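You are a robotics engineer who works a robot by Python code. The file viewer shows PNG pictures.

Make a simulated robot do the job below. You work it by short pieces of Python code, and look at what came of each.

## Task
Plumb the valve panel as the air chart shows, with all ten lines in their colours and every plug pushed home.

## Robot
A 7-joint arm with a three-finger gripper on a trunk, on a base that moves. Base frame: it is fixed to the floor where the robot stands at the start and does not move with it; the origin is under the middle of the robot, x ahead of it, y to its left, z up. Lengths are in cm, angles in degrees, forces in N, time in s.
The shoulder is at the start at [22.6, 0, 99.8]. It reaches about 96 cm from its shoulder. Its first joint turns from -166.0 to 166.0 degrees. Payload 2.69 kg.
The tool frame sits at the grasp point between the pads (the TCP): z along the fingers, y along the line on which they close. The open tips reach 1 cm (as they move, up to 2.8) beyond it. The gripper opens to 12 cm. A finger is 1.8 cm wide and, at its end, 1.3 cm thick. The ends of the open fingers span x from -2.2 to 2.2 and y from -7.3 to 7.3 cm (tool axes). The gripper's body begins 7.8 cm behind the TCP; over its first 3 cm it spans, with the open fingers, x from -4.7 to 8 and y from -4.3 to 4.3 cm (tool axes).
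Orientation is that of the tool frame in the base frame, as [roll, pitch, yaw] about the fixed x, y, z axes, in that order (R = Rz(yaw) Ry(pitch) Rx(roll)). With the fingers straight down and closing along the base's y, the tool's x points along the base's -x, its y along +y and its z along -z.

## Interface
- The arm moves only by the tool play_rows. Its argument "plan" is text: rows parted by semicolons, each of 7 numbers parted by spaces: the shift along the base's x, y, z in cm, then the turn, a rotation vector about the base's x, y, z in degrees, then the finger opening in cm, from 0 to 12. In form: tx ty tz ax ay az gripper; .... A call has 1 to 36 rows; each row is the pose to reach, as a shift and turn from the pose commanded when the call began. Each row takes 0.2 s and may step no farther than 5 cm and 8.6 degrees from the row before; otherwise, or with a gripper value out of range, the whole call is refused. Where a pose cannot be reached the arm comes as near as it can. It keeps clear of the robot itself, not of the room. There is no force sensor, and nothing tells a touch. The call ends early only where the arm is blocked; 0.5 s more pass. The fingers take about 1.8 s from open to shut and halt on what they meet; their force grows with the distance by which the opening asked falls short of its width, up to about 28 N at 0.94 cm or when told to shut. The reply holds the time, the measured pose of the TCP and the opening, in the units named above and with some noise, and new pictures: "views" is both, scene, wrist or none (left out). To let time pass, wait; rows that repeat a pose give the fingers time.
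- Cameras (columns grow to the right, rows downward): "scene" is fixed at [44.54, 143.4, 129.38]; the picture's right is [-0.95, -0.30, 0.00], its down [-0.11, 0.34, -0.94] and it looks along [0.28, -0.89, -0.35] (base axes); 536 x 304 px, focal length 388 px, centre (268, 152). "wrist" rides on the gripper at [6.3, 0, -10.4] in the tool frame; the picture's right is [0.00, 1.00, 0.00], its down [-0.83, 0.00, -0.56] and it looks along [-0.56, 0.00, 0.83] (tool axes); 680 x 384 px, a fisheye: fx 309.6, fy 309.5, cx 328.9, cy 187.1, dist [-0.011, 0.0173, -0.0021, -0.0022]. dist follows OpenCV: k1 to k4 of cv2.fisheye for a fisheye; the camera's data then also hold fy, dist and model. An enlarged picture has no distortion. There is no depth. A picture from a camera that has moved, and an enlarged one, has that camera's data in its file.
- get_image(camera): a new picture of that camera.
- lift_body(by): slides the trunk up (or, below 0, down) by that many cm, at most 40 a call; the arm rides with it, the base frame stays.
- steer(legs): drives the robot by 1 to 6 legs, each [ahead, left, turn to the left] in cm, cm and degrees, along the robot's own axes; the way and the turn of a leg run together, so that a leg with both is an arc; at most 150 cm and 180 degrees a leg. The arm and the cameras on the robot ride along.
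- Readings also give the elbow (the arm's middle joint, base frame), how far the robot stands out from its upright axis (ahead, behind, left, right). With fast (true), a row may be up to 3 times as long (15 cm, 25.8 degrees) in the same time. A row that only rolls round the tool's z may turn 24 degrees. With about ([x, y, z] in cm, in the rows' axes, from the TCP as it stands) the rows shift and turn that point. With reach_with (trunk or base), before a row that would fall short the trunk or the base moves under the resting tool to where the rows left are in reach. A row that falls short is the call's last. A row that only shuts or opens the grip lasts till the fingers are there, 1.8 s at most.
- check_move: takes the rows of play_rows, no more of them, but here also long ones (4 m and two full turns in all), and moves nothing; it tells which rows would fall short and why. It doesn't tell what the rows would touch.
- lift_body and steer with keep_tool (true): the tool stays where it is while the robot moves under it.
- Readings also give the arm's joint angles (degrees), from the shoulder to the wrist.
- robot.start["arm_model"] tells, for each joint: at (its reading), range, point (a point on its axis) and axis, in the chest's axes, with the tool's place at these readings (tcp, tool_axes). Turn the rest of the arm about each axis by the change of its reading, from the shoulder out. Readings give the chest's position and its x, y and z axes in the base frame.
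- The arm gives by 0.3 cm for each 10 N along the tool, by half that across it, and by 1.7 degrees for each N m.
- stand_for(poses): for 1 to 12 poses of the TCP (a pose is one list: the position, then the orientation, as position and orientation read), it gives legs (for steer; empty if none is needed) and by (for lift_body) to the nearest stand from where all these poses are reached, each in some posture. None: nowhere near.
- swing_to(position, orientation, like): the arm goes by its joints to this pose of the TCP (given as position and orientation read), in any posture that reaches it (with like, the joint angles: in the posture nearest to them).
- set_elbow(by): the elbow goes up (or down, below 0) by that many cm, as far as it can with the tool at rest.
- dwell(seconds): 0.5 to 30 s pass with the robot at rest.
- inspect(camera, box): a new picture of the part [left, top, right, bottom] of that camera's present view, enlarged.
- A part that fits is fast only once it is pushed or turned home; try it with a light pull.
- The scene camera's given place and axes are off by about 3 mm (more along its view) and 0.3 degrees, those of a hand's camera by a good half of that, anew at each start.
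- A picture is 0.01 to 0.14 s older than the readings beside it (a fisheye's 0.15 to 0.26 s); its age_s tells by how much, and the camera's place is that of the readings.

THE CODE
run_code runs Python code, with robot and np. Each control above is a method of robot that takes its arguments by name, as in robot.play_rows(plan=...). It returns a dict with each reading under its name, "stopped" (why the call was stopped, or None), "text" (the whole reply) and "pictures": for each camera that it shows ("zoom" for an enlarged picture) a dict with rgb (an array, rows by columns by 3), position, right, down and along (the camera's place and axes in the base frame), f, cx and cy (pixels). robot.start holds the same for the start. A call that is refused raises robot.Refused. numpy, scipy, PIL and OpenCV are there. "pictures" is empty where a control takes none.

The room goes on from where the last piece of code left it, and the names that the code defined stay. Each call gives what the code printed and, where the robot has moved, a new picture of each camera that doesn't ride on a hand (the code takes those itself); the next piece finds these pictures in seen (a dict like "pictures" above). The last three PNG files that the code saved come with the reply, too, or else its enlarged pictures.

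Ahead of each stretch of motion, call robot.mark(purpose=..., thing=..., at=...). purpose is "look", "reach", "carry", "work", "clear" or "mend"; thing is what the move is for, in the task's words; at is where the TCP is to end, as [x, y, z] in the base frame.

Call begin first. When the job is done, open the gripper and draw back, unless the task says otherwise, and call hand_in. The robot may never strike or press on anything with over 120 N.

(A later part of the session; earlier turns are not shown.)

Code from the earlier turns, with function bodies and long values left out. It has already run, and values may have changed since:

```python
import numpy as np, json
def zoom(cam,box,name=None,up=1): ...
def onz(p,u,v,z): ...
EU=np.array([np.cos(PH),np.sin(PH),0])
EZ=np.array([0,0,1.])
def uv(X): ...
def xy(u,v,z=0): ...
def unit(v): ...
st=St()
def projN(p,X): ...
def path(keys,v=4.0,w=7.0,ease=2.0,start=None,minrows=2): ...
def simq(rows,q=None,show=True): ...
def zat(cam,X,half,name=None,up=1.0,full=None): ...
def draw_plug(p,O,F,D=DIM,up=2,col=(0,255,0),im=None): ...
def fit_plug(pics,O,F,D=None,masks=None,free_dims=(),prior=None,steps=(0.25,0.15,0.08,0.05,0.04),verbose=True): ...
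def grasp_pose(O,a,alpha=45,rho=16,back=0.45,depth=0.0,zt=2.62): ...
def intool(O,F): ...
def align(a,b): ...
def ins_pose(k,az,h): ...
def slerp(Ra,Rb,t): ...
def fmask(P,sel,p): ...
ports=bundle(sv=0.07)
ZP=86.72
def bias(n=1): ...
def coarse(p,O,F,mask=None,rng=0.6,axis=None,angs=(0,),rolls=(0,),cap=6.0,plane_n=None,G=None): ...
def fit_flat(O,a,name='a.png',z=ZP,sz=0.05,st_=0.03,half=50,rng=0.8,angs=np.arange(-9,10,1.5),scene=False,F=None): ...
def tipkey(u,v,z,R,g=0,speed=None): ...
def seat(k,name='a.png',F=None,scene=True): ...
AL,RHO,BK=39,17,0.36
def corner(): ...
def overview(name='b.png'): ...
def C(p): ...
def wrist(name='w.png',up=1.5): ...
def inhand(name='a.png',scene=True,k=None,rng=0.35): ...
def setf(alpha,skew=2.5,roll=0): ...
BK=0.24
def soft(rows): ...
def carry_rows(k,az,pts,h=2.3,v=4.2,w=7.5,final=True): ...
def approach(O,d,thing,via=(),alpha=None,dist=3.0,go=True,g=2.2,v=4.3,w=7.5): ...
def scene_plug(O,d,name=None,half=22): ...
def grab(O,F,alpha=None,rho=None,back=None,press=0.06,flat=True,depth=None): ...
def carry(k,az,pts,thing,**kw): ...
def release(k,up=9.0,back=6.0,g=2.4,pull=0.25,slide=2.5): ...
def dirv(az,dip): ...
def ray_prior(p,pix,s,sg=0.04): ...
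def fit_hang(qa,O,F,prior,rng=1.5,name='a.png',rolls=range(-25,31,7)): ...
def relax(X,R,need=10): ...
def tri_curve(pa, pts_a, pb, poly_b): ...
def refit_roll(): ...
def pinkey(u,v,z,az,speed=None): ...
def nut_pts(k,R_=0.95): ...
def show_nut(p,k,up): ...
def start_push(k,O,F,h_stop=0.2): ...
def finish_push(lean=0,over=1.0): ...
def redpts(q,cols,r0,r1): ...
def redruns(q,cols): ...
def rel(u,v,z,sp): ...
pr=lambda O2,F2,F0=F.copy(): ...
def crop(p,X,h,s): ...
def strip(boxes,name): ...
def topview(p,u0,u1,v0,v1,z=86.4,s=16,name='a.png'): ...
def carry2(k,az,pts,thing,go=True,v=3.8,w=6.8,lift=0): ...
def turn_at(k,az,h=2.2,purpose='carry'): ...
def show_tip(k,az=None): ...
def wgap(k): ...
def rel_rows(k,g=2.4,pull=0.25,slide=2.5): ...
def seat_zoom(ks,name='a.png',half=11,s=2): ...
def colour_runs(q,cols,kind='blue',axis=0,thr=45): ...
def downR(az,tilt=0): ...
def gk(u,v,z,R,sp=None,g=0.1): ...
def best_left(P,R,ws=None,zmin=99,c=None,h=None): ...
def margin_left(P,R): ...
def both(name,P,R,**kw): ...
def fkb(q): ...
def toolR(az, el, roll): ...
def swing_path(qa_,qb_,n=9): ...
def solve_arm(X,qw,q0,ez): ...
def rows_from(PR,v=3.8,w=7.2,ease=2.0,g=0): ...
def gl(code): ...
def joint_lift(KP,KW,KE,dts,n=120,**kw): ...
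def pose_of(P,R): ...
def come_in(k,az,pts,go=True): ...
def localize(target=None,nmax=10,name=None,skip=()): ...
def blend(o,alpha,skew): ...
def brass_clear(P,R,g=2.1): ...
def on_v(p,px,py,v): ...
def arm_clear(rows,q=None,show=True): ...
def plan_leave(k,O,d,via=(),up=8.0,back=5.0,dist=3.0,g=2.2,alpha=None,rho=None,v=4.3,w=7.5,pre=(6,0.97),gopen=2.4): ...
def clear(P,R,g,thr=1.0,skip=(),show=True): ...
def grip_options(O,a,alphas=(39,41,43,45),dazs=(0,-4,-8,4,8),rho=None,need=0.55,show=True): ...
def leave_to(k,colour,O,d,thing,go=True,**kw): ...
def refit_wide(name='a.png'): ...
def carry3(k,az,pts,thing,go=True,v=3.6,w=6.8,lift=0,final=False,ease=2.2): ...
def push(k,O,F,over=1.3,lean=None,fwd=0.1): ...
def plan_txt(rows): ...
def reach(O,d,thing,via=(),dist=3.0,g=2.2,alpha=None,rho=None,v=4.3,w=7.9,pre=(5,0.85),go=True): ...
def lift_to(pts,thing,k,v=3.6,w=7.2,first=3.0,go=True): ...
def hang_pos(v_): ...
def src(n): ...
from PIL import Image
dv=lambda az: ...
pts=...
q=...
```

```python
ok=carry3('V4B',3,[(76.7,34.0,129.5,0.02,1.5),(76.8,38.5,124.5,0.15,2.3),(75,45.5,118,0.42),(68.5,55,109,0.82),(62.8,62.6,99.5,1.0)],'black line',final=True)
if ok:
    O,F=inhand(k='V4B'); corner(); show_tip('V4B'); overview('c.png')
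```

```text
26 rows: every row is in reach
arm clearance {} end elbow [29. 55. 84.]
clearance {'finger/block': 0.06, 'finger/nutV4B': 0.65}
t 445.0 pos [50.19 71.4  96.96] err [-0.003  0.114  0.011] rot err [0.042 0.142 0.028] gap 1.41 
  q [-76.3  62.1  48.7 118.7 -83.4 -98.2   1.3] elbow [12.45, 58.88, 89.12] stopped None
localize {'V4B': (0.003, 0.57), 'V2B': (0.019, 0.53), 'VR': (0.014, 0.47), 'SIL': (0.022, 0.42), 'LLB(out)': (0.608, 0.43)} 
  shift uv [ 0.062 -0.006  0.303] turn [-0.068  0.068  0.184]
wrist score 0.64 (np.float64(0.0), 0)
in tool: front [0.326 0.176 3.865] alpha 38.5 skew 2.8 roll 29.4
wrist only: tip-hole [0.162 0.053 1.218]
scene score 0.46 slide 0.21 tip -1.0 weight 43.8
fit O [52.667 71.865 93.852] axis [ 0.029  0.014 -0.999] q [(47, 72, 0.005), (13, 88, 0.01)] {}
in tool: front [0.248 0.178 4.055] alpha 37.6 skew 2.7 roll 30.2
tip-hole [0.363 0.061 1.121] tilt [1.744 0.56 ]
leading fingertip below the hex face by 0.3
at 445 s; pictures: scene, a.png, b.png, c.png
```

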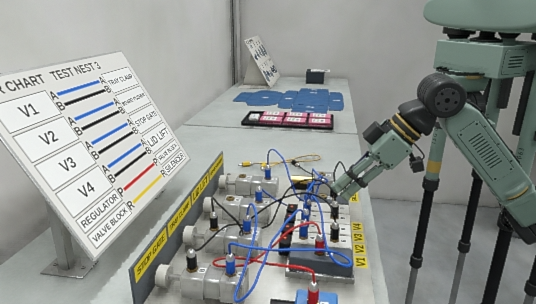

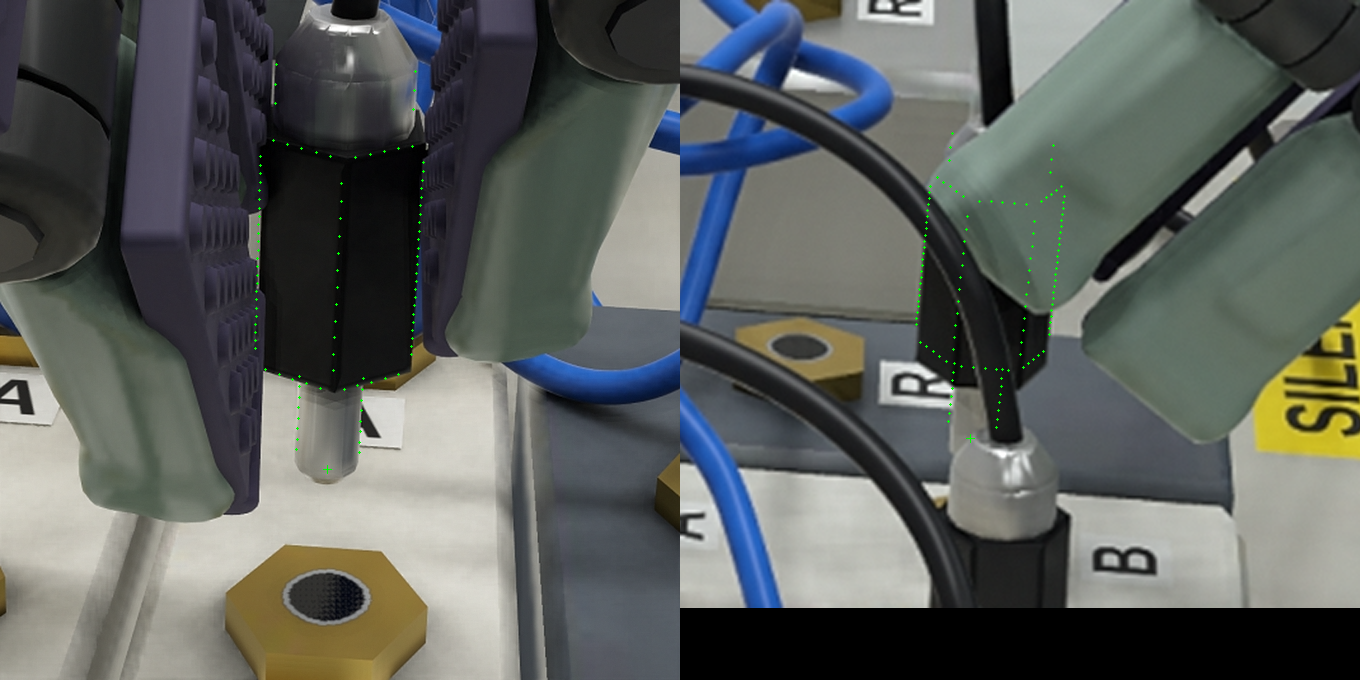

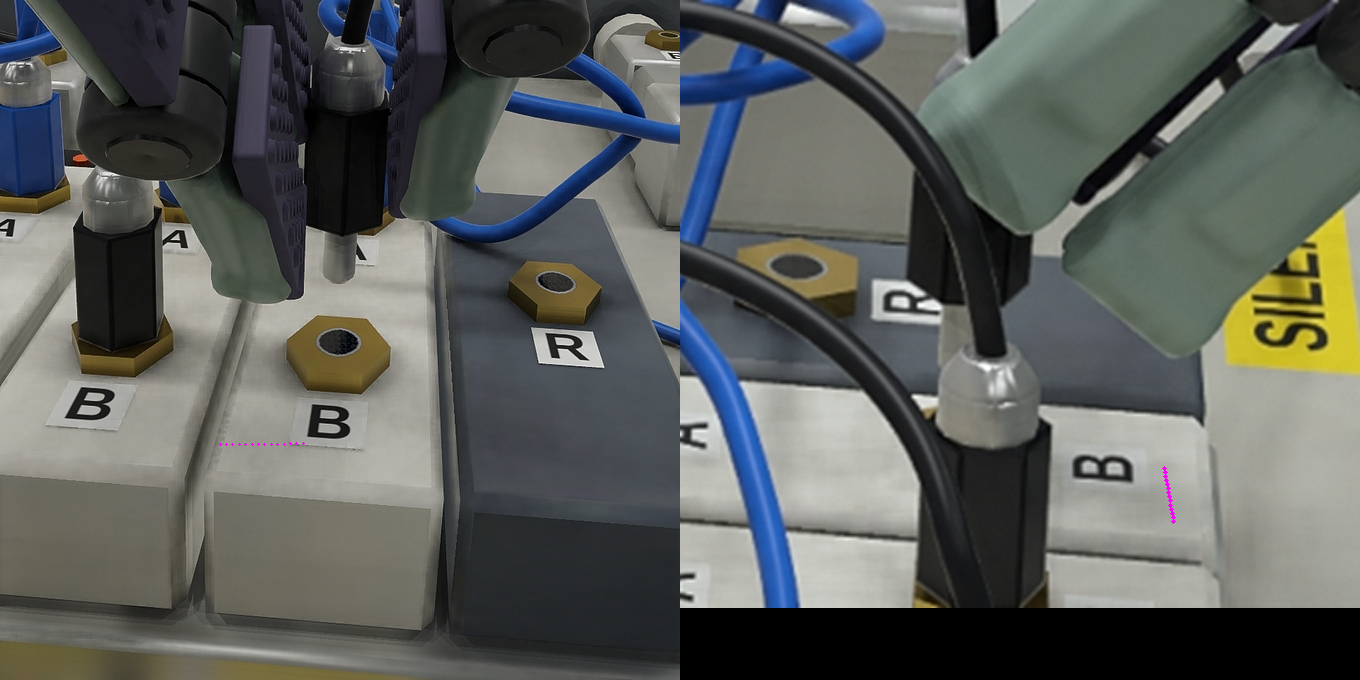

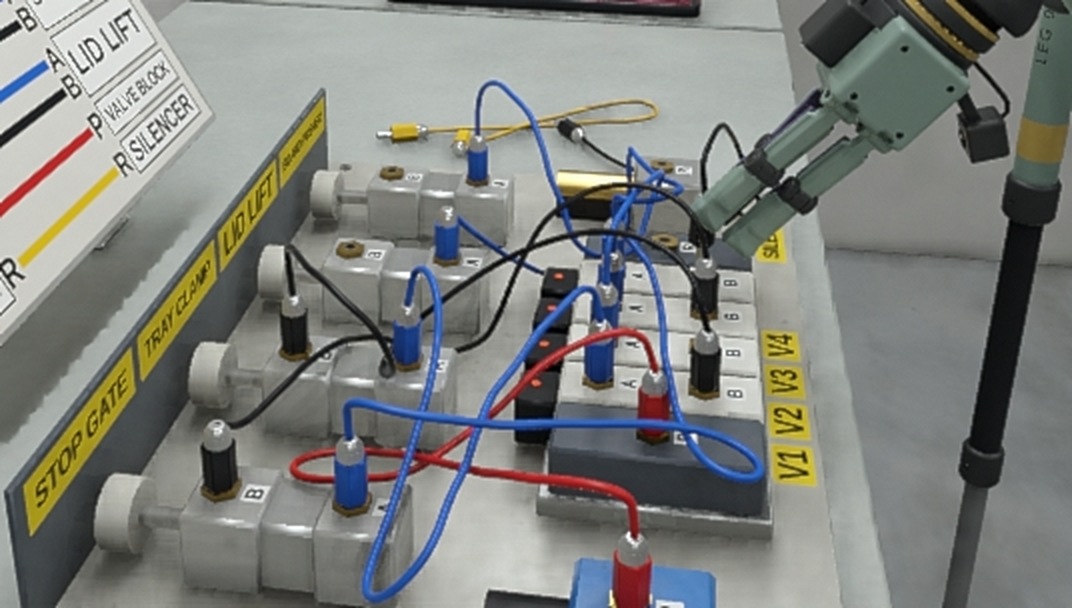

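```python
qb=st.qb
im=draw_plug(qb,ports['V3B'],align(F[:,2],-EZ)@F,up=2)
Image.fromarray(im).save('c.png')
O3,F3,sc,an=coarse(qb,ports['V3B'].copy(),align(F[:,2],-EZ)@F,None,0.3,None,np.array([0.]),rolls=tuple(range(-30,30,5)))
print('V3B seen at',uv(O3-ports['V3B']),sc,an)
Image.fromarray(draw_plug(qb,O3,F3,up=2)).save('c.png')
```

```text
V3B seen at [ 0.075 -0.021  0.087] 0.2844809889793396 (np.float64(0.0), -5)
at 445 s; pictures: c.png
```

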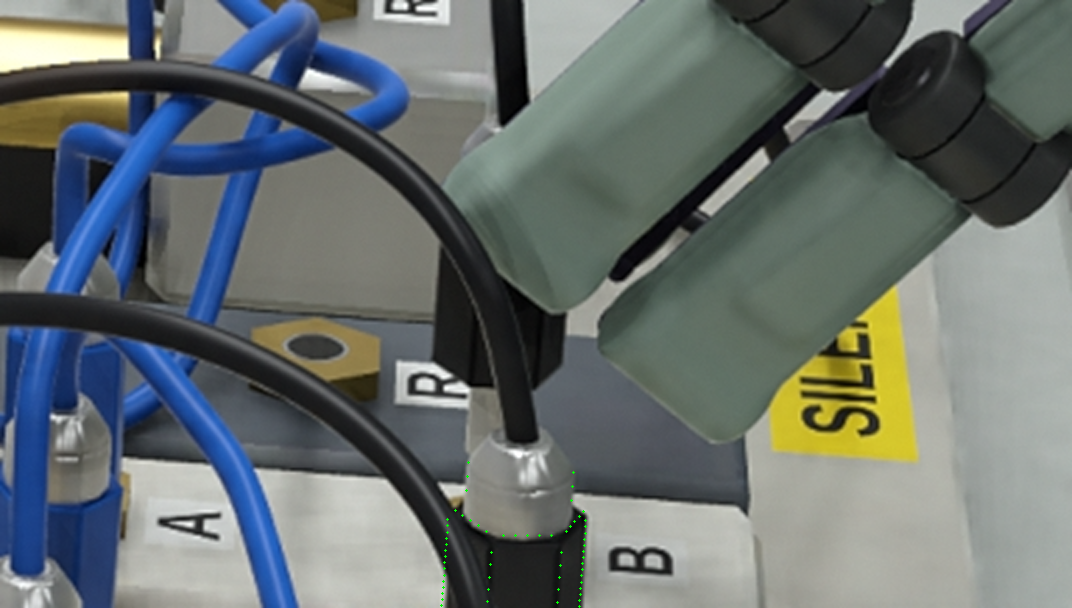

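```python
print('VR hole',projN(qb,ports['VR'])*2,'seen at 316,346 ->',uv(on_v(qb,158,173,uv(ports['VR'])[1])-ports['VR']))
off=uv(on_v(qb,158,173,uv(ports['VR'])[1])-ports['VR'])
if abs(off[0])<0.12:
    ray_=unit(O-st.qa['position']); s_=-0.5*(off[0]+0.05)/(ray_@EU)
    O_=O+s_*ray_; st.o,st.f=intool(O_,F); print('tip-hole',uv(O_+1.3*F[:,2]-ports['V4B']))
    push('V4B',O_,F,lean=2.0)
    seat('V4B','a.png'); wgap('V4B')
```

```text
VR hole [314.653 346.405] seen at 316,346 -> [-0.017 -0.     0.007]
in tool: front [0.255 0.177 4.037] alpha 37.6 skew 2.7 roll 30.2
tip-hole [0.347 0.06  1.13 ]
t 447.9 pos [49.97 71.31 94.58] err [-0.217  0.042  1.211] rot err [ 1.18  -1.617  0.268] gap 1.41 
  q [-77.2  60.   51.1 119.5 -80.7 -98.8   2.2] elbow [12.3, 58.22, 87.81] stopped None
!! time: 447.9
position: [49.97, 71.31, 94.58]
orientation: [-177.6, 37.5, -166.5]
finger_gap: 1.41
joint angles: [-77.2, 60.0, 51.1, 119.5, -80.7, -98.8, 2.2]
elbow: [12.3, 58.22, 87.81]
joints allow a turn about the tool's z of: [170.0, -170.0]
trunk travel left (down, up): [-61.6, -0.3]
robot x, y, heading: [9.41, 13.57, 42.8]
stands out: [72.8, 30.6, 38.3, 30.6]
chest position: [18.74, 21.89, 103.88]
chest axes: [[0.7345, 0.6786, 0.002], [-0.6786, 0.7345, 0.0003], [-0.0013, -0.0016, 1.0]]
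front by hand [-0.152  0.159 -0.254]
scene gap 0.11 score 0.73 roll -8
localize {'V2B': (0.008, 0.51), 'VR': (0.022, 0.44), 'SIL': (0.022, 0.37)} 
  shift uv [ 0.073 -0.137 -0.041] turn [0.004 0.06  0.106]
wrist gap -0.1 score 0.55 roll 6
at 448 s; pictures: scene, a.png
```

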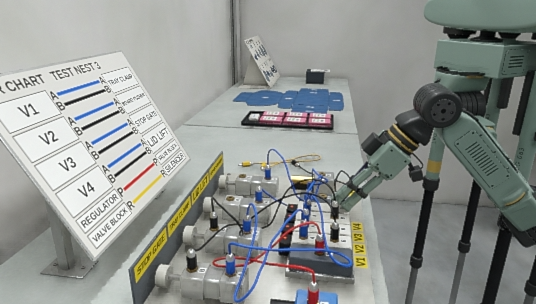

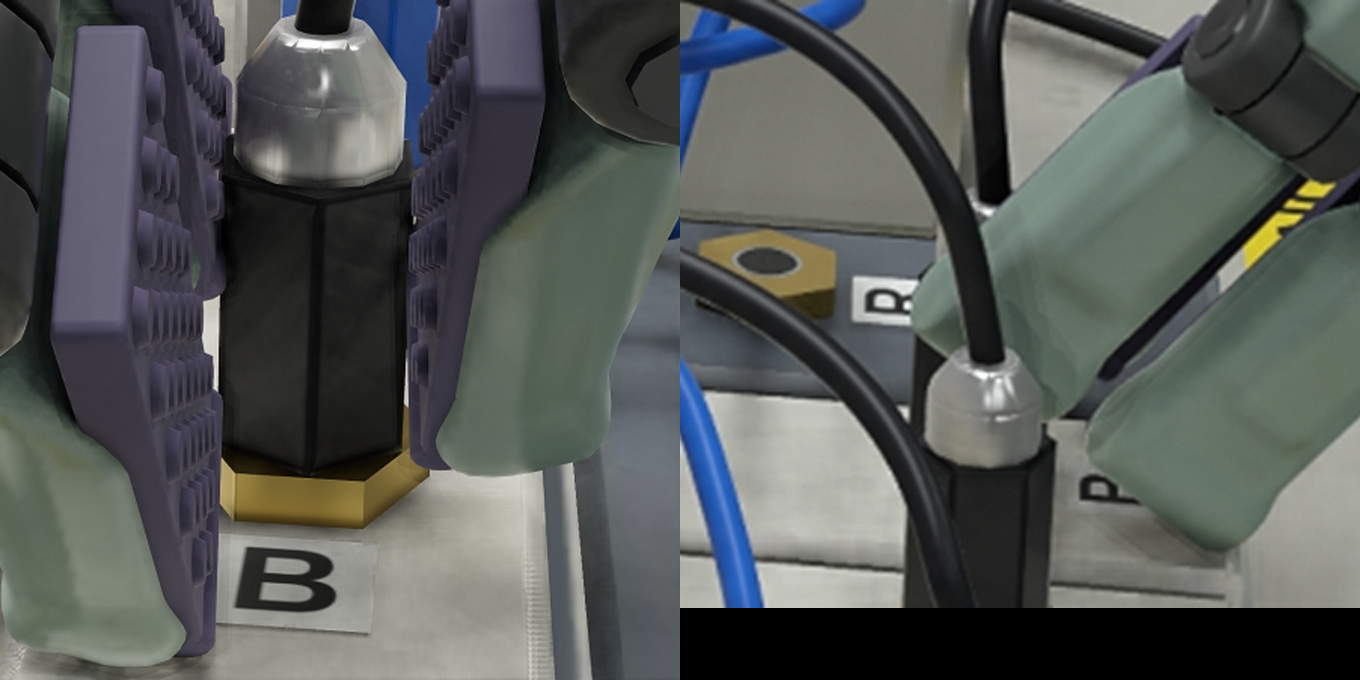

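```python
q=C(zoom('scene',[265,140,365,200],'b.png',2))
print(uv(onz(C(overview(None)),565/2,127/2,ZP)))
O2,d2=scene_plug(xy(72.5,29.5,ZP),dv(-55),'a.png')
```

```text
[73.628 27.122 86.72 ]
scene score 0.6 (np.int64(0), 0) uv [72.174 29.06  86.72 ] az -55.0
at 448 s; pictures: b.png, a.png
```

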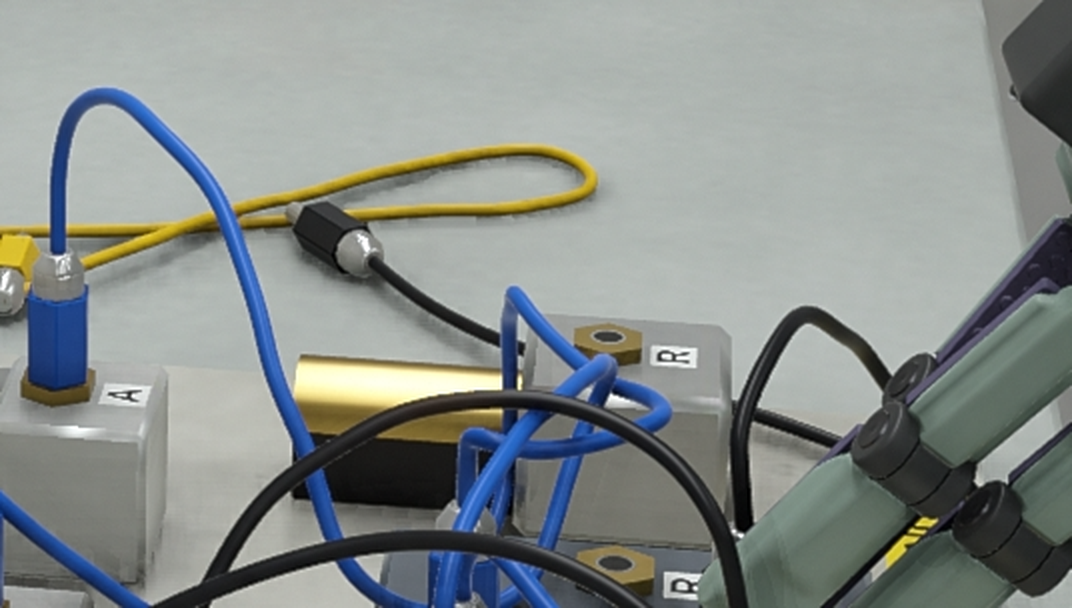

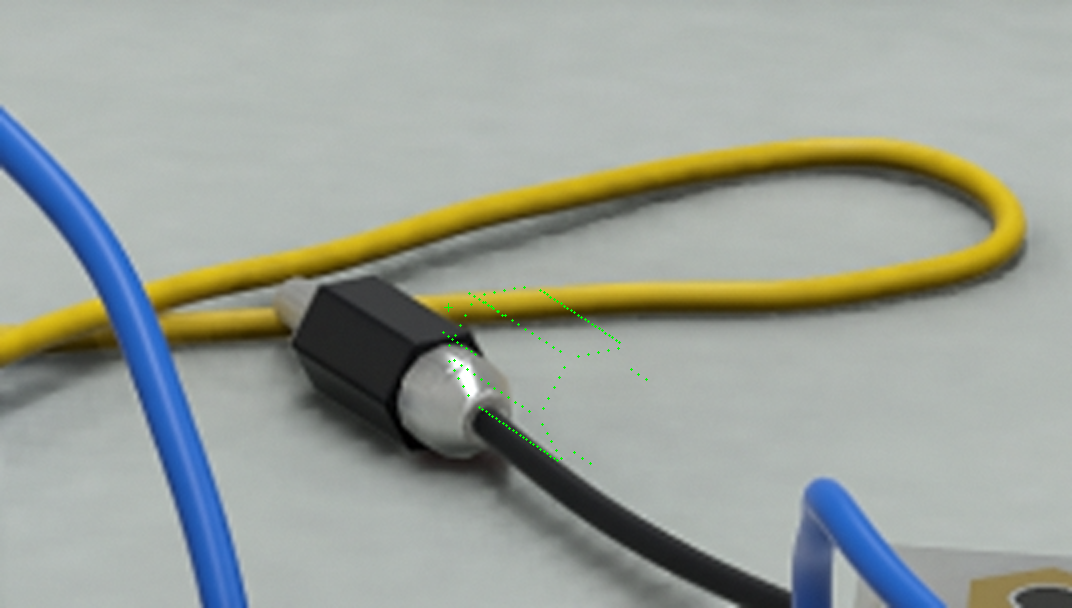

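```python
O2,d2=scene_plug(xy(73.7,29.3,ZP),dv(-60),'a.png')
al,Og,ag,m=grip_options(O2,d2,alphas=(39,41,43,45),dazs=(0,-2,-4))
Tg,Rg=grasp_pose(O2,d2,alpha=al,rho=RHO,back=BK,depth=-0.04)
for nm,P in (('low two-finger',[-2.2,0.75,2.74]),('low two-finger b',[-0.4,0.75,2.74]),('single lo',[-0.9,-0.75,2.74]),('single hi',[0.9,-0.75,2.74]),('upper',[0.4,0.75,2.74]),('upper b',[2.2,0.75,2.74])):
    print(nm,uv(Tg+Rg@np.array(P)).round(2))
both('pick',Tg,Rg)
```

```text
scene score 0.66 (np.int64(6), 0) uv [74.044 29.018 86.72 ] az -54.0
alpha 39 turn 0 1.19 {'box/silencer': 1.19}
alpha 39 turn -2 1.33 {'box/silencer': 1.33}
alpha 39 turn -4 1.5 {'box/silencer': 1.5}
alpha 41 turn 0 1.5 {}
low two-finger [71.64 30.59 85.94]
low two-finger b [72.64 29.91 87.28]
single lo [73.52 30.94 86.47]
single hi [74.52 30.27 87.8 ]
upper [73.08 29.61 87.87]
upper b [74.07 28.94 89.21]
pick            +1:  28 [-60  84  86 118  54  60  31] ez 99   -1:  28 [ -60   90   90  118 -133  -55 -144] ez 103
at 448 s; pictures: a.png
```

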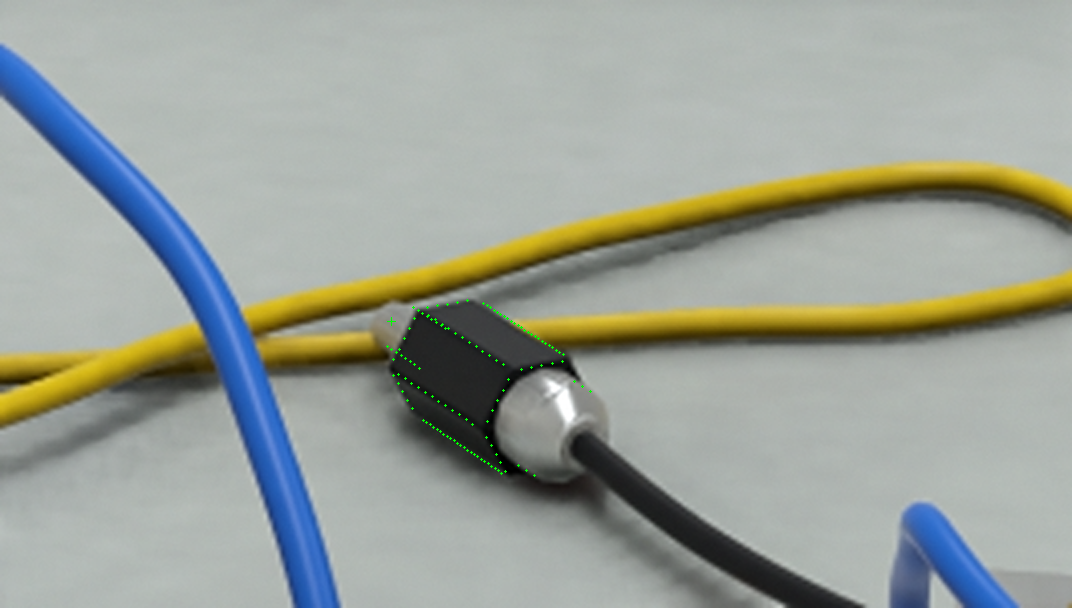

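```python
via=[(xy(60,58,109),toolR(-8,-48,210)),(xy(64,50,110),toolR(-28,-45,265)),(xy(67,43,106),toolR(-45,-42,325))]
r0,r1,Tg,Rg=plan_leave('V4B',O2,d2,via=via,pre=(5,0.85),up=7.5,back=4)
simq(r0+r1+[(Tg,Rg,2.2)])
for p,R,g_ in r1[::3]: print(uv(p).round(1), 'cam',uv(p+R@np.array([8,0,-10.4])).round(1),'tip',uv(p+R@np.array([0,0,2.7])).round(1))
leave_to('V4B','black',O2,d2,'black line',go=False,via=via,pre=(5,0.85),up=7.5,back=4)
```

```text
clearance {}
pick margin 28.2
0 [-77.  60.  52. 118. -81. -99.   2.] 0.01 [13. 58. 88.]
7 [ -77.   63.   49.  118.  -84. -101.    1.] 0.0 [12. 59. 89.]
14 [ -70.   75.   38.  115. -101. -100.  -38.] 0.0 [15. 62. 97.]
21 [ -64.   78.   42.  116. -112.  -93.  -92.] 0.0 [18. 64. 99.]
28 [ -61.   76.   56.  117. -117.  -84. -137.] 0.0 [21. 64. 97.]
35 [ -57.   69.   73.  116. -115.  -76. -157.] 0.0 [24. 63. 92.]
38 [ -57.   67.   76.  118. -112.  -74. -157.] 0.0 [24. 62. 90.]
[59.6 63.  95.1] cam [47.  62.5 98.9] tip [61.1 63.  92.9]
[ 56.6  63.1 100. ] cam [ 44.   62.6 103.8] tip [58.1 63.1 97.8]
[ 58.9  59.6 108. ] cam [ 46.2  57.9 111.1] tip [ 60.6  59.4 105.9]
[ 61.7  55.  109.6] cam [ 49.5  51.9 113.5] tip [ 63.5  54.5 107.6]
[ 63.5  51.2 110. ] cam [ 52.4  47.8 116.1] tip [ 65.2  50.3 108.1]
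[ 64.9  47.7 109.5] cam [ 55.5  44.5 118. ] tip [ 66.6  46.7 107.6]
[ 66.   45.  107.6] cam [ 58.8  42.9 118.4] tip [ 67.5  43.7 105.8]
[ 68.1  41.6 104.6] cam [ 63.7  41.6 117. ] tip [ 69.4  40.1 102.8]
[71.6 37.9 99.3] cam [ 70.6  40.4 112.1] tip [72.6 36.1 97.5]
[72.6 34.  92.4] cam [ 73.7  38.5 104.7] tip [73.5 32.  90.8]
[72.6 33.6 91.6] cam [ 73.8  38.3 103.8] tip [73.4 31.6 90. ]
clearance {}
pick margin 28.2
38 rows: every row is in reach
arm clearance {} end elbow [33. 58. 90.]
at 448 s; pictures: scene
```

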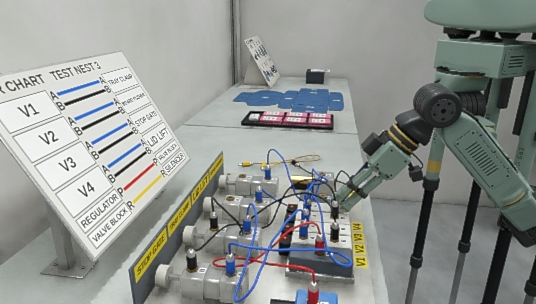

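```python
if leave_to('V4B','black',O2,d2,'other plug of the black line',via=via,pre=(5,0.85),up=7.5,back=4):
    O,F=fit_flat(O2,d2,rng=1.2,angs=np.arange(-14,15,2))
    overview('b.png')
```

```text
clearance {}
pick margin 28.2
38 rows: every row is in reach
arm clearance {} end elbow [33. 58. 90.]
t 449.4 pos [50.3  71.3  94.94] err [0.212 0.046 0.021] rot err [ 0.212  0.    -0.252] gap 2.41 
  q [ -75.9   61.7   50.5  118.2  -82.  -100.2    1.4] elbow [13.21, 59.03, 88.92] stopped None
t 455.9 pos [66.8  44.01 91.6 ] err [ 0.026  0.009 -0.018] rot err [-0.138 -0.152  0.142] gap 2.19 
  q [ -60.    83.    81.1  116.2 -127.2  -64.4 -150. ] elbow [21.74, 64.25, 98.79] stopped None
fit O [68.919 39.431 86.737] axis [ 0.726 -0.687  0.03 ] q [(53, 88, 0.004)] {}
score 0.61 (np.int64(2), 0) uv [74.011 28.759 86.737] az -52.0 moved [ 0.005 -0.261  0.017]
at 456 s; pictures: scene, a.png, b.png
```

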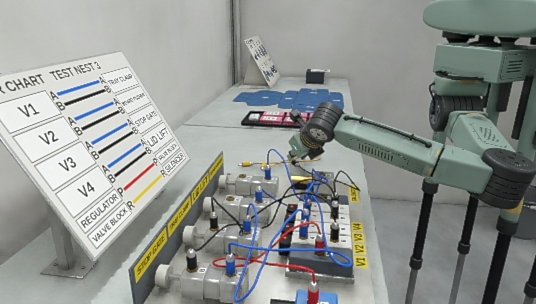

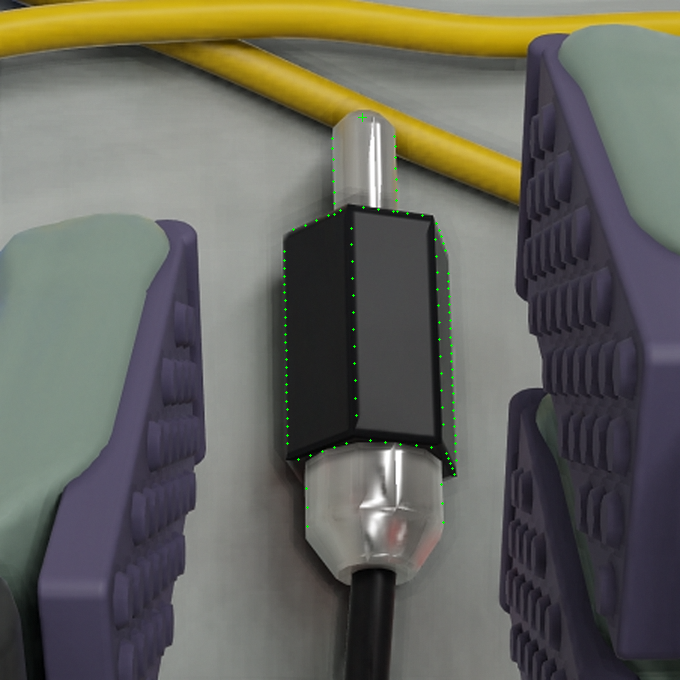

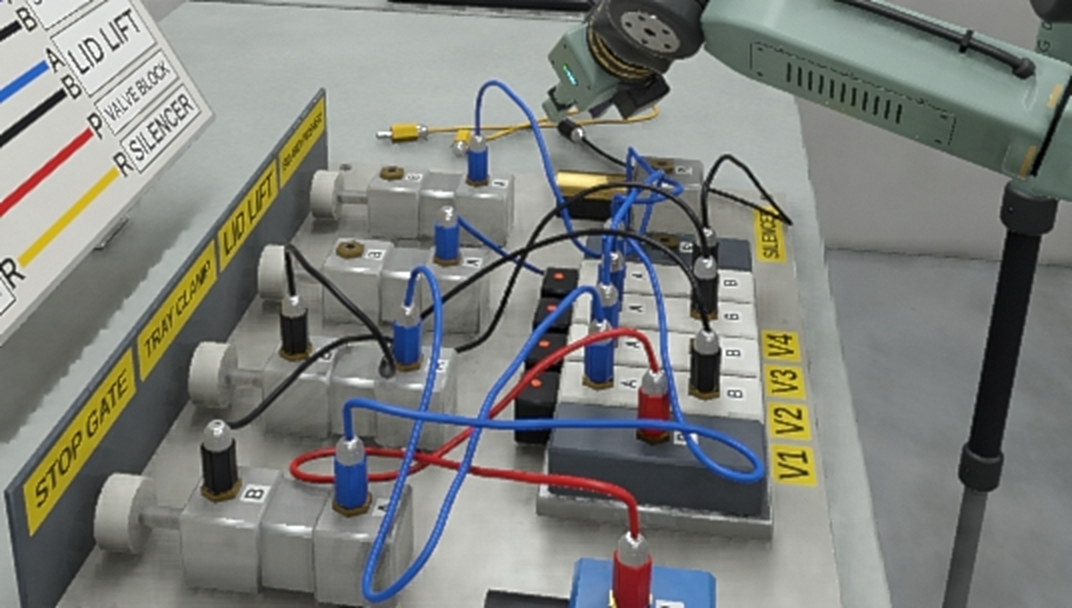

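```python
ok=grab(O,F); print(ok, st.gap)
```

```text
clearance {}
to [66.909 42.296 89.005] depth -0.04 bias [ 0.02  -0.015 -0.056]
t 458.0 pos [66.74 42.19 89.01] err [-0.149 -0.121 -0.051] rot err [-0.136  0.173 -0.245] gap 1.49 
  q [ -60.6   81.8   84.6  119.9 -123.   -59.9 -152.8] elbow [21.09, 64.11, 97.72] stopped None
wrist score 0.46 (np.float64(-3.0), 5)
in tool: front [0.349 0.033 4.142] alpha 40.7 skew -0.1 roll 27.7
in tool: front [0.349 0.033 4.142] alpha 40.7 skew -0.1 roll 27.7
leading fingertip below the hex face by 0.23
True 1.49
at 458 s; pictures: scene, a.png
```

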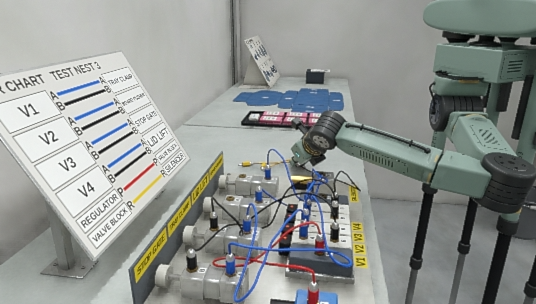

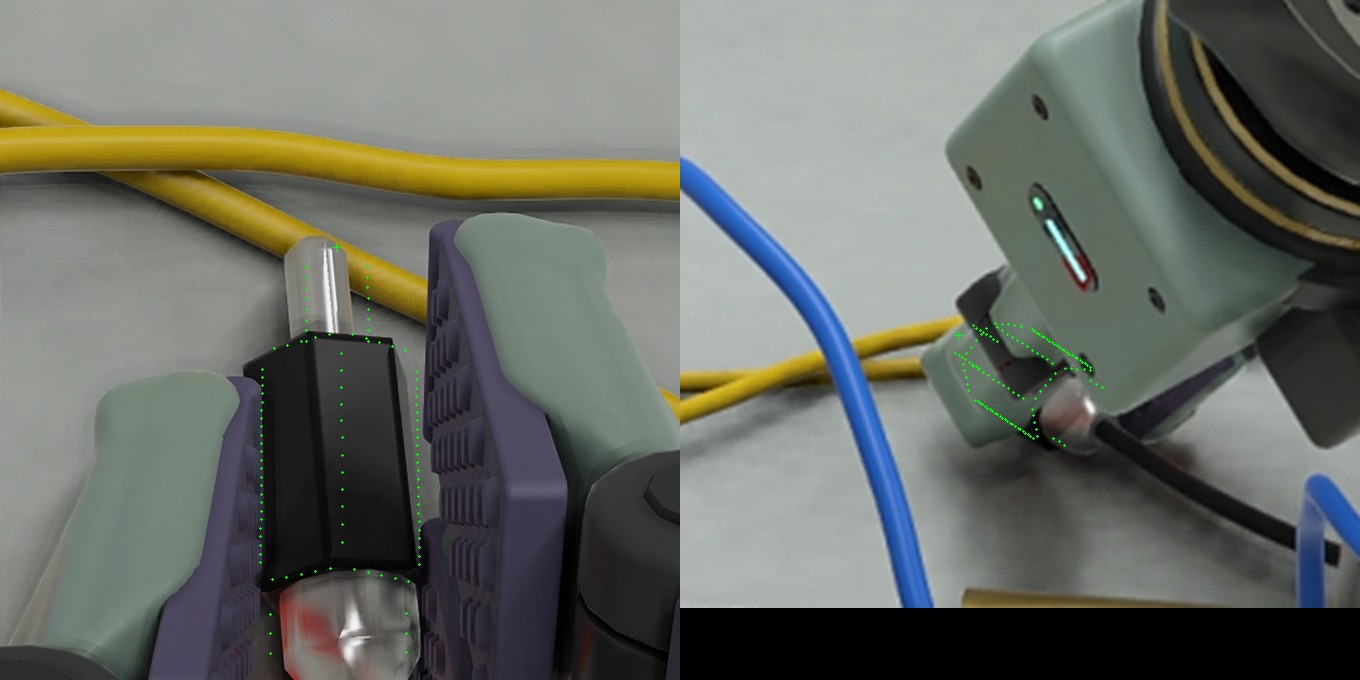

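```python
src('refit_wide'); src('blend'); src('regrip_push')
refit_wide()
```

```text
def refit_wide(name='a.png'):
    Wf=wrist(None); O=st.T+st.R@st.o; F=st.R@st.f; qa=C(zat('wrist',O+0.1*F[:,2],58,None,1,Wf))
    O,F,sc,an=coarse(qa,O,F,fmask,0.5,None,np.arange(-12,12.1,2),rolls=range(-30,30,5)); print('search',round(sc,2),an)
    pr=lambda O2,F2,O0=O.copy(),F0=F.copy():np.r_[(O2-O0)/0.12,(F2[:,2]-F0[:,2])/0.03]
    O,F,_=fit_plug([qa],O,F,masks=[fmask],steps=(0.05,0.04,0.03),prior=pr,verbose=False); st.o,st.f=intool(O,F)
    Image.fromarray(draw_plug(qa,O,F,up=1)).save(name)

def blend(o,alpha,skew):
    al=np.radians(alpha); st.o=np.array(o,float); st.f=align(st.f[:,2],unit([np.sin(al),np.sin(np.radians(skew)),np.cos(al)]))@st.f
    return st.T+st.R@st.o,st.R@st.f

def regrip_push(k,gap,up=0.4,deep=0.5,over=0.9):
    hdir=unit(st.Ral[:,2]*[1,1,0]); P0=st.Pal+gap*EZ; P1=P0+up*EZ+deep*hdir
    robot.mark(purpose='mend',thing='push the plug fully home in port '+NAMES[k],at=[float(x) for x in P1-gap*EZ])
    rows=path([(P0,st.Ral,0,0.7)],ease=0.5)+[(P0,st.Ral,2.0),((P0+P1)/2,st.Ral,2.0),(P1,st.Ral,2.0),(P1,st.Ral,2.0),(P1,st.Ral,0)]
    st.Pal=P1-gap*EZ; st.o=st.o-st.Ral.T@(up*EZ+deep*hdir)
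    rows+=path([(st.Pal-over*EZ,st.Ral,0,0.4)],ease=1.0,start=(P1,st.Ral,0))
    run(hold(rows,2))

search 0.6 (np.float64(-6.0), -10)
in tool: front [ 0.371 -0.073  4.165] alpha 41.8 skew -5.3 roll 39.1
at 458 s; pictures: a.png
```

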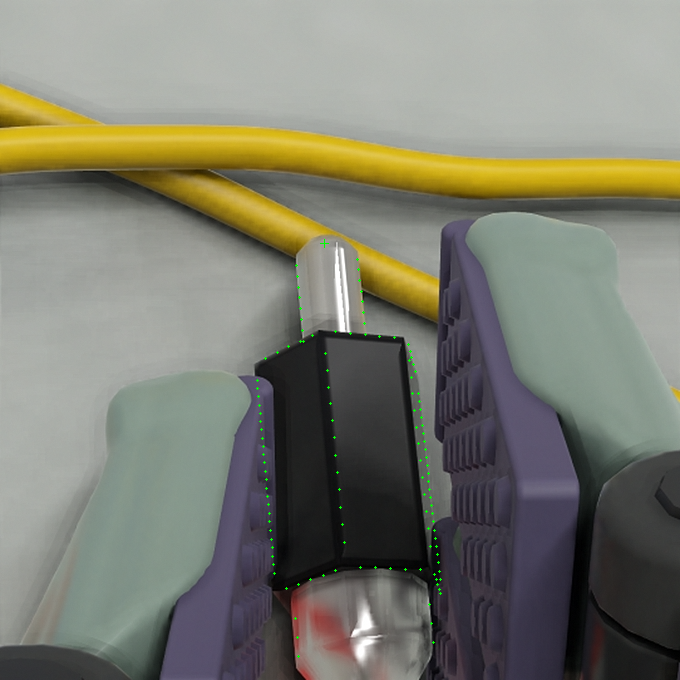

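```python
Wf=wrist(None); O=st.T+st.R@st.o; F=st.R@st.f; print('believed',uv(O),'axis',uv(F[:,2]))
qa=C(zat('wrist',O+0.1*F[:,2],58,None,1,Wf)); d=unit(O-qa['position'])
for s in (-0.4,-0.2,0,0.2,0.4):
    pr=lambda O2,F2,O0=O+s*d,F0=F.copy():np.r_[(O2-O0)/1.0,(F2[2,2]-0.0)/0.02]
    O1,F1,_=fit_plug([qa],O+s*d,F,masks=[fmask],steps=(0.05,0.04,0.03),prior=pr,verbose=False); print(s,uv(O1).round(2),(st.R.T@(O1-st.T)).round(2))
q=C(zat('scene',O-1.0*F[:,2],16)); Image.fromarray(draw_plug(q,O,F,up=2)).save('b.png')
print(st.T-st.CP)
```

```text
believed [74.087 28.539 86.739] axis [ 0.693 -0.72   0.022]
-0.4 [74.05 28.67 86.91] [ 0.43 -0.07  3.95]
-0.2 [74.05 28.66 86.89] [ 0.42 -0.07  3.98]
0 [74.05 28.65 86.88] [ 0.42 -0.07  3.99]
0.2 [74.05 28.67 86.91] [ 0.43 -0.07  3.96]
0.4 [74.14 28.26 86.29] [ 0.17 -0.09  4.66]
[ 0.043 -0.245 -0.081]
at 458 s; pictures: b.png
```

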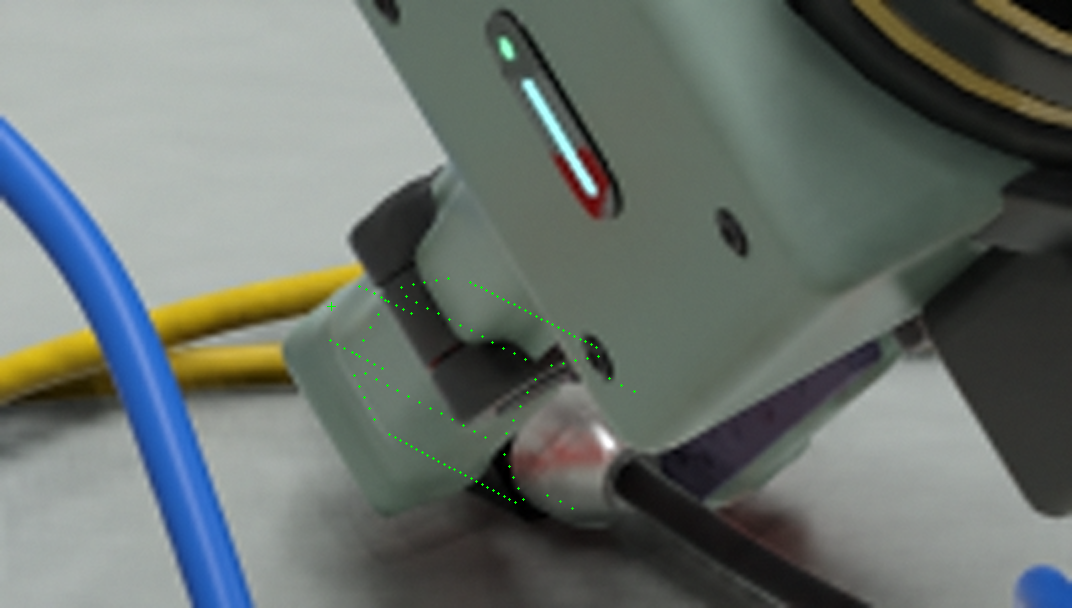

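```python
pts=[(73,31,98,0.06),(70,42,113,0.32),(70,56,122,0.62),(79,68,115,0.9),(84.5,64.5,101,1.0)]
for az in (80,88):
    print(az,margin_left(*ins_pose('LLB',az,0))); clear(*ins_pose('LLB',az,0),1.45,thr=1.5)
carry3('LLB',88,pts,'black line',lift=3,final=True,go=False)
R0_=st.CR; Th,Rh=ins_pose('LLB',88,2.3)
keys=[(st.CP+3*EZ,st.CR,0,2.5)]+[tipkey(*p[:3],relax(xy(*p[:3]),slerp(R0_,Rh,p[3]))) for p in pts]+[(Th,Rh,0,1.8)]
rows=path(keys,v=3.6,w=6.8,ease=2.2); simq(rows)
for p,R,g_ in rows[::3]: print(uv(p+R@st.o).round(1),'cam',uv(p+R@np.array([8,0,-10.4])).round(1),'axis',uv(R@st.f[:,2]).round(2))
```

```text
80 16.708215237303023
clearance {'finger/LL': 0.35, 'finger/LLrod': 1.19, 'finger/nutLLB': 0.8}
88 12.42404936370312
clearance {'finger/LL': 0.41, 'finger/LLrod': 1.19, 'finger/nutLLB': 0.8}
35 rows: every row is in reach
arm clearance {} end elbow [ 50.  50. 119.]
clearance {'finger/LL': 0.41}
0 [ -60.   82.   84.  120. -124.  -60. -153.] 0.0 [21. 64. 98.]
7 [ -57.  105.   60.  102. -136.  -88. -150.] 0.0 [ 23.  63. 114.]
14 [ -65.  118.   47.  102. -112.  -96. -135.] 0.0 [ 19.  59. 122.]
21 [ -75.  119.   47.  118.  -81.  -84. -121.] 0.0 [ 14.  57. 122.]
28 [-36. 123.  87.  79. -75. -98. -90.] 0.0 [ 35.  58. 123.]
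35 [ -24.  118.  107.   78.  -81.  -95. -101.] 0.0 [ 42.  57. 119.]
36 [ -24.  118.  107.   78.  -81.  -94. -101.] 0.0 [ 42.  57. 119.]
[74.1 28.8 87.6] cam [ 73.5  36.6 102. ] axis [ 0.69 -0.72  0.02]
[73.4 30.2 95.9] cam [ 73.2  37.1 110.9] axis [ 0.67 -0.74 -0.04]
[ 71.7  34.8 104.9] cam [ 71.8  38.8 120.9] axis [ 0.62 -0.76 -0.18]
[ 70.1  41.4 112.6] cam [ 69.4  40.5 129. ] axis [ 0.6  -0.71 -0.37]
[ 69.7  45.9 115.8] cam [ 67.3  39.7 130.9] axis [ 0.64 -0.57 -0.51]
[ 69.7  48.9 118.3] cam [ 65.2  38.5 130.2] axis [ 0.72 -0.4  -0.56]
[ 69.8  51.8 120.6] cam [ 63.8  38.4 127.9] axis [ 0.8  -0.23 -0.56]
[ 70.4  57.4 121.8] cam [ 64.2  42.4 124.9] axis [ 0.77 -0.06 -0.64]
[ 74.6  64.5 119. ] cam [ 69.9  49.1 122. ] axis [ 0.53  0.04 -0.85]
[ 80.1  67.7 113.3] cam [ 77.3  51.9 117.2] axis [ 0.22  0.09 -0.97]
[ 84.   65.2 103.9] cam [ 83.5  49.7 109.4] axis [ 0.02  0.01 -1.  ]
[84.5 63.8 97.3] cam [ 84.4  48.4 103.1] axis [-0. -0. -1.]
[84.4 63.1 93.7] cam [84.3 47.7 99.5] axis [-0. -0. -1.]
at 458 s; pictures: scene
```

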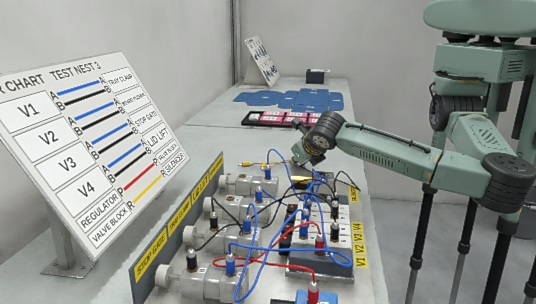

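```python
pts=[(73.5,31,98,0.06),(73,42,112,0.32),(74,56,121,0.62),(80,67.5,114,0.9),(84.5,64.5,101,1.0)]
if carry3('LLB',87,pts,'black line',lift=3,final=True):
    localize('LLB'); refit_wide(); O,F=inhand(k='LLB'); corner(); show_tip('LLB'); overview('c.png')
```

```text
34 rows: every row is in reach
arm clearance {} end elbow [ 50.  50. 119.]
clearance {'finger/LL': 0.4}
t 465.5 pos [74.5  72.65 97.08] err [-0.103  0.145  0.008] rot err [-0.026  0.095 -0.208] gap 1.49 
  q [ -26.8  105.3   90.9   79.5  -64.8 -105.6  -96.9] elbow [41.46, 60.18, 112.2] stopped None
localize {'LLB': (0.002, 0.49), 'VR': (0.018, 0.32)} 
  shift uv [ 0.007  0.224 -0.23 ] turn [ 0.027 -0.147  0.119]
search 0.58 (np.float64(0.0), 0)
in tool: front [ 0.387 -0.075  4.126] alpha 41.3 skew -4.9 roll 40.6
localize {'LLB': (0.002, 0.49), 'VR': (0.018, 0.32)} 
  shift uv [ 0.006  0.225 -0.23 ] turn [ 0.027 -0.147  0.12 ]
wrist score 0.62 (np.float64(0.0), 0)
in tool: front [ 0.389 -0.076  4.117] alpha 41.3 skew -4.9 roll 41.1
wrist only: tip-hole [0.023 0.168 0.792]
scene score 0.57 slide -0.09 tip -2.0 weight 62.0
fit O [74.161 75.042 93.59 ] axis [-0.01   0.033 -0.999] q [(51, 88, 0.005), (29, 88, 0.014)] {}
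in tool: front [ 0.414 -0.08   4.003] alpha 39.7 skew -4.9 roll 41.2
tip-hole [0.032 0.109 0.861] tilt [-0.266  1.969]
leading fingertip below the hex face by 0.18
at 466 s; pictures: scene, a.png, b.png, c.png
```

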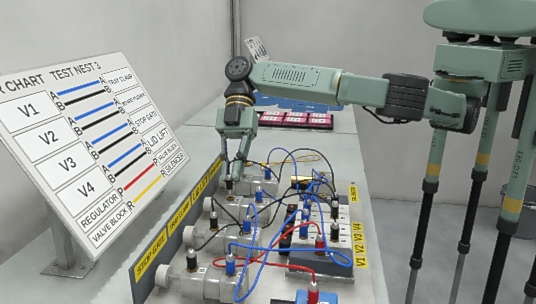

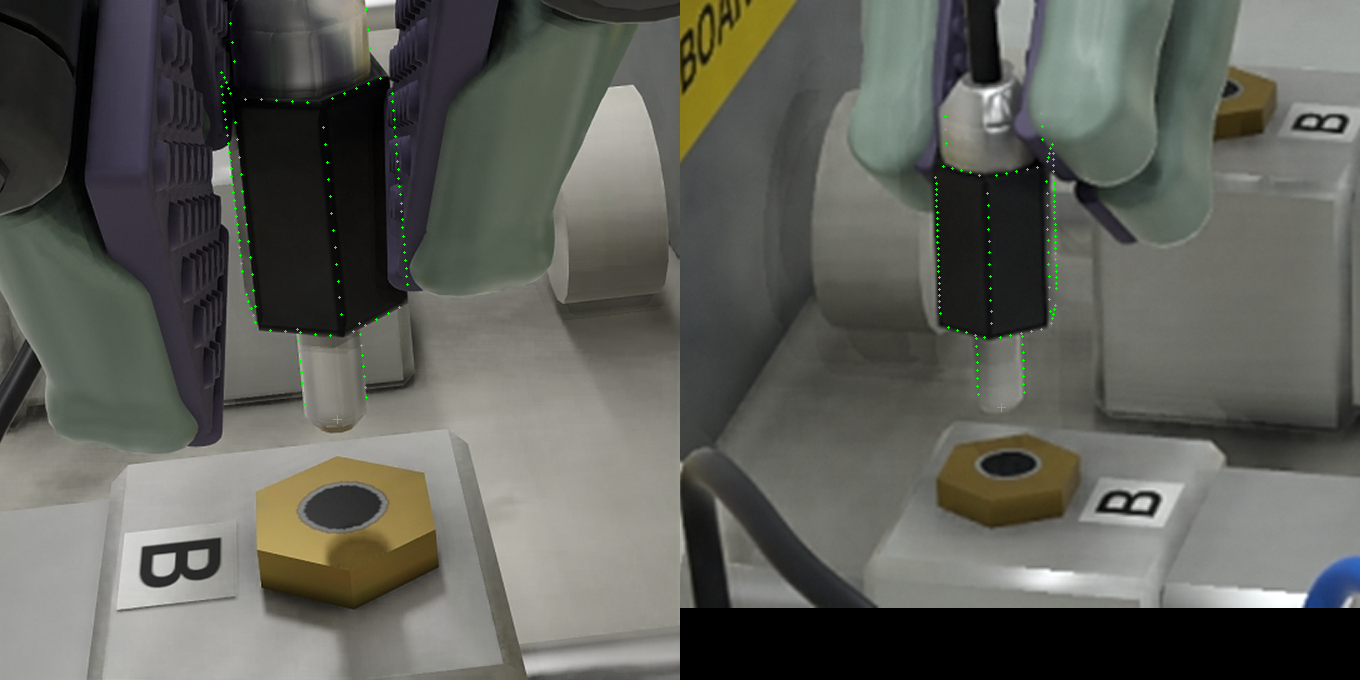

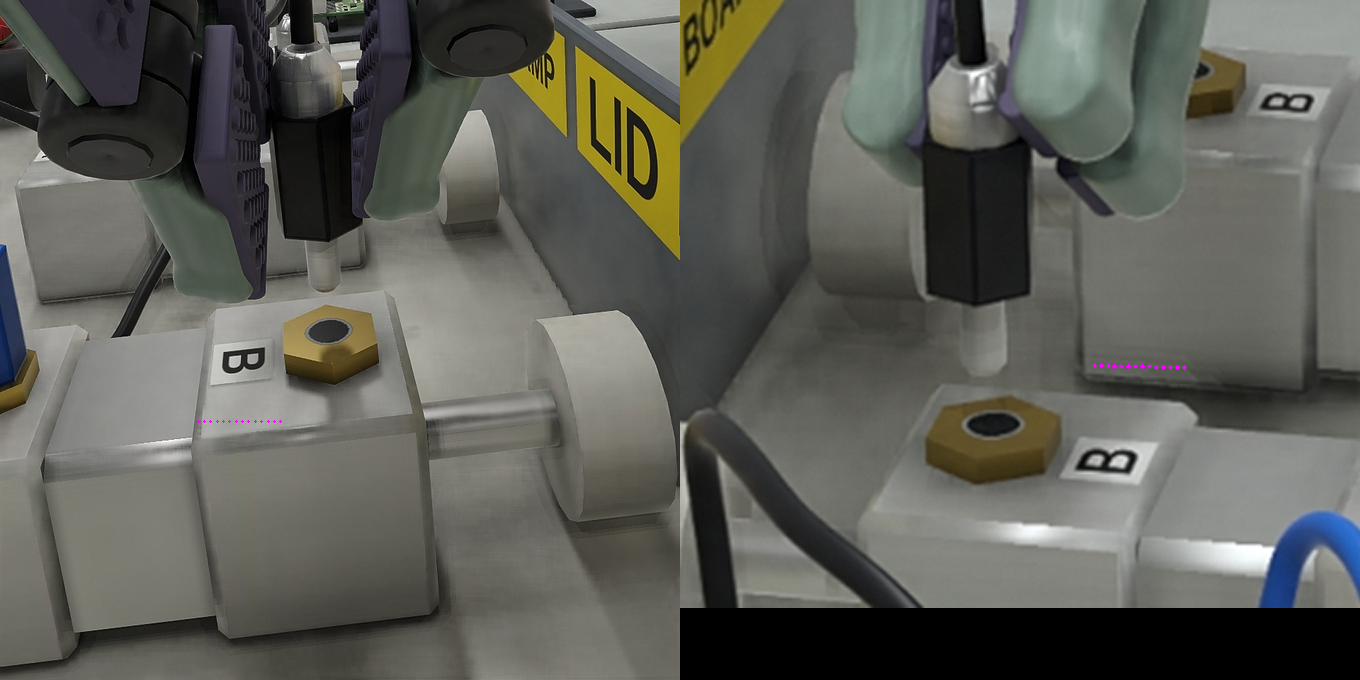

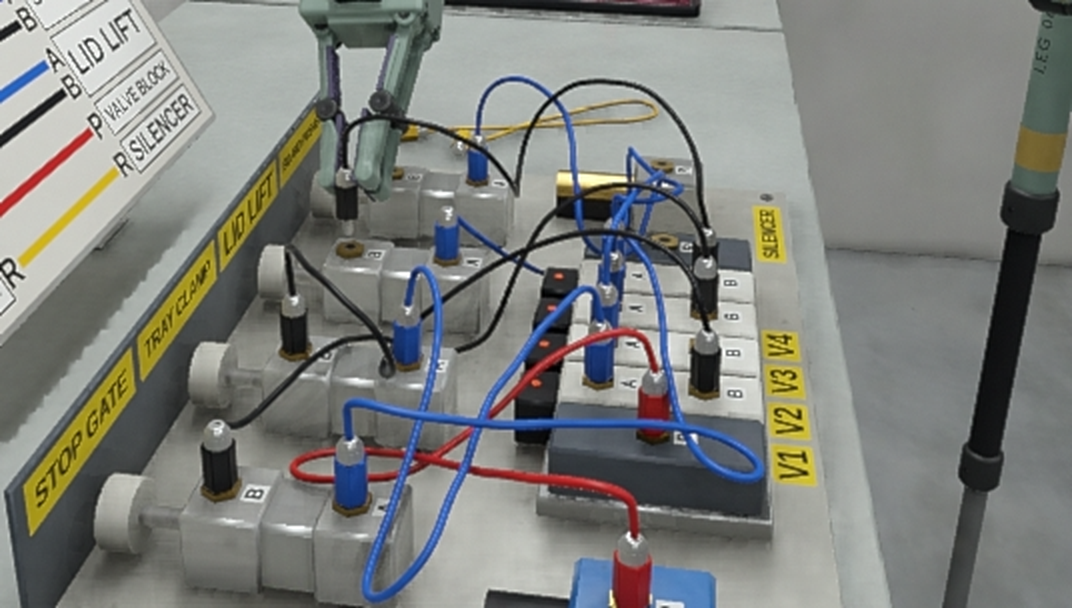

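```python
tip=O+1.3*F[:,2]; _,F_=blend(st.o,40.5,-4.9); O_=tip-1.3*F_[:,2]; st.o,st.f=intool(O_,F_)
push('LLB',O_,F_,lean=0.5)
seat('LLB','a.png'); seat_zoom(['LLB','TCB','LLA'],'b.png')
```

```text
in tool: front [ 0.401 -0.08   4.014] alpha 40.5 skew -4.9 roll 41.2
t 468.2 pos [74.53 72.48 94.84] err [ 0.006 -0.126  1.158] rot err [ 1.424 -0.06   0.336] gap 1.49 
  q [ -27.1  102.8   91.2   80.7  -63.1 -105.   -98.8] elbow [41.53, 60.6, 110.95] stopped None
front by hand [ 0.059 -0.244  0.014]
scene gap -0.05 score 0.67 roll -8
at 468 s; pictures: scene, a.png, b.png
```

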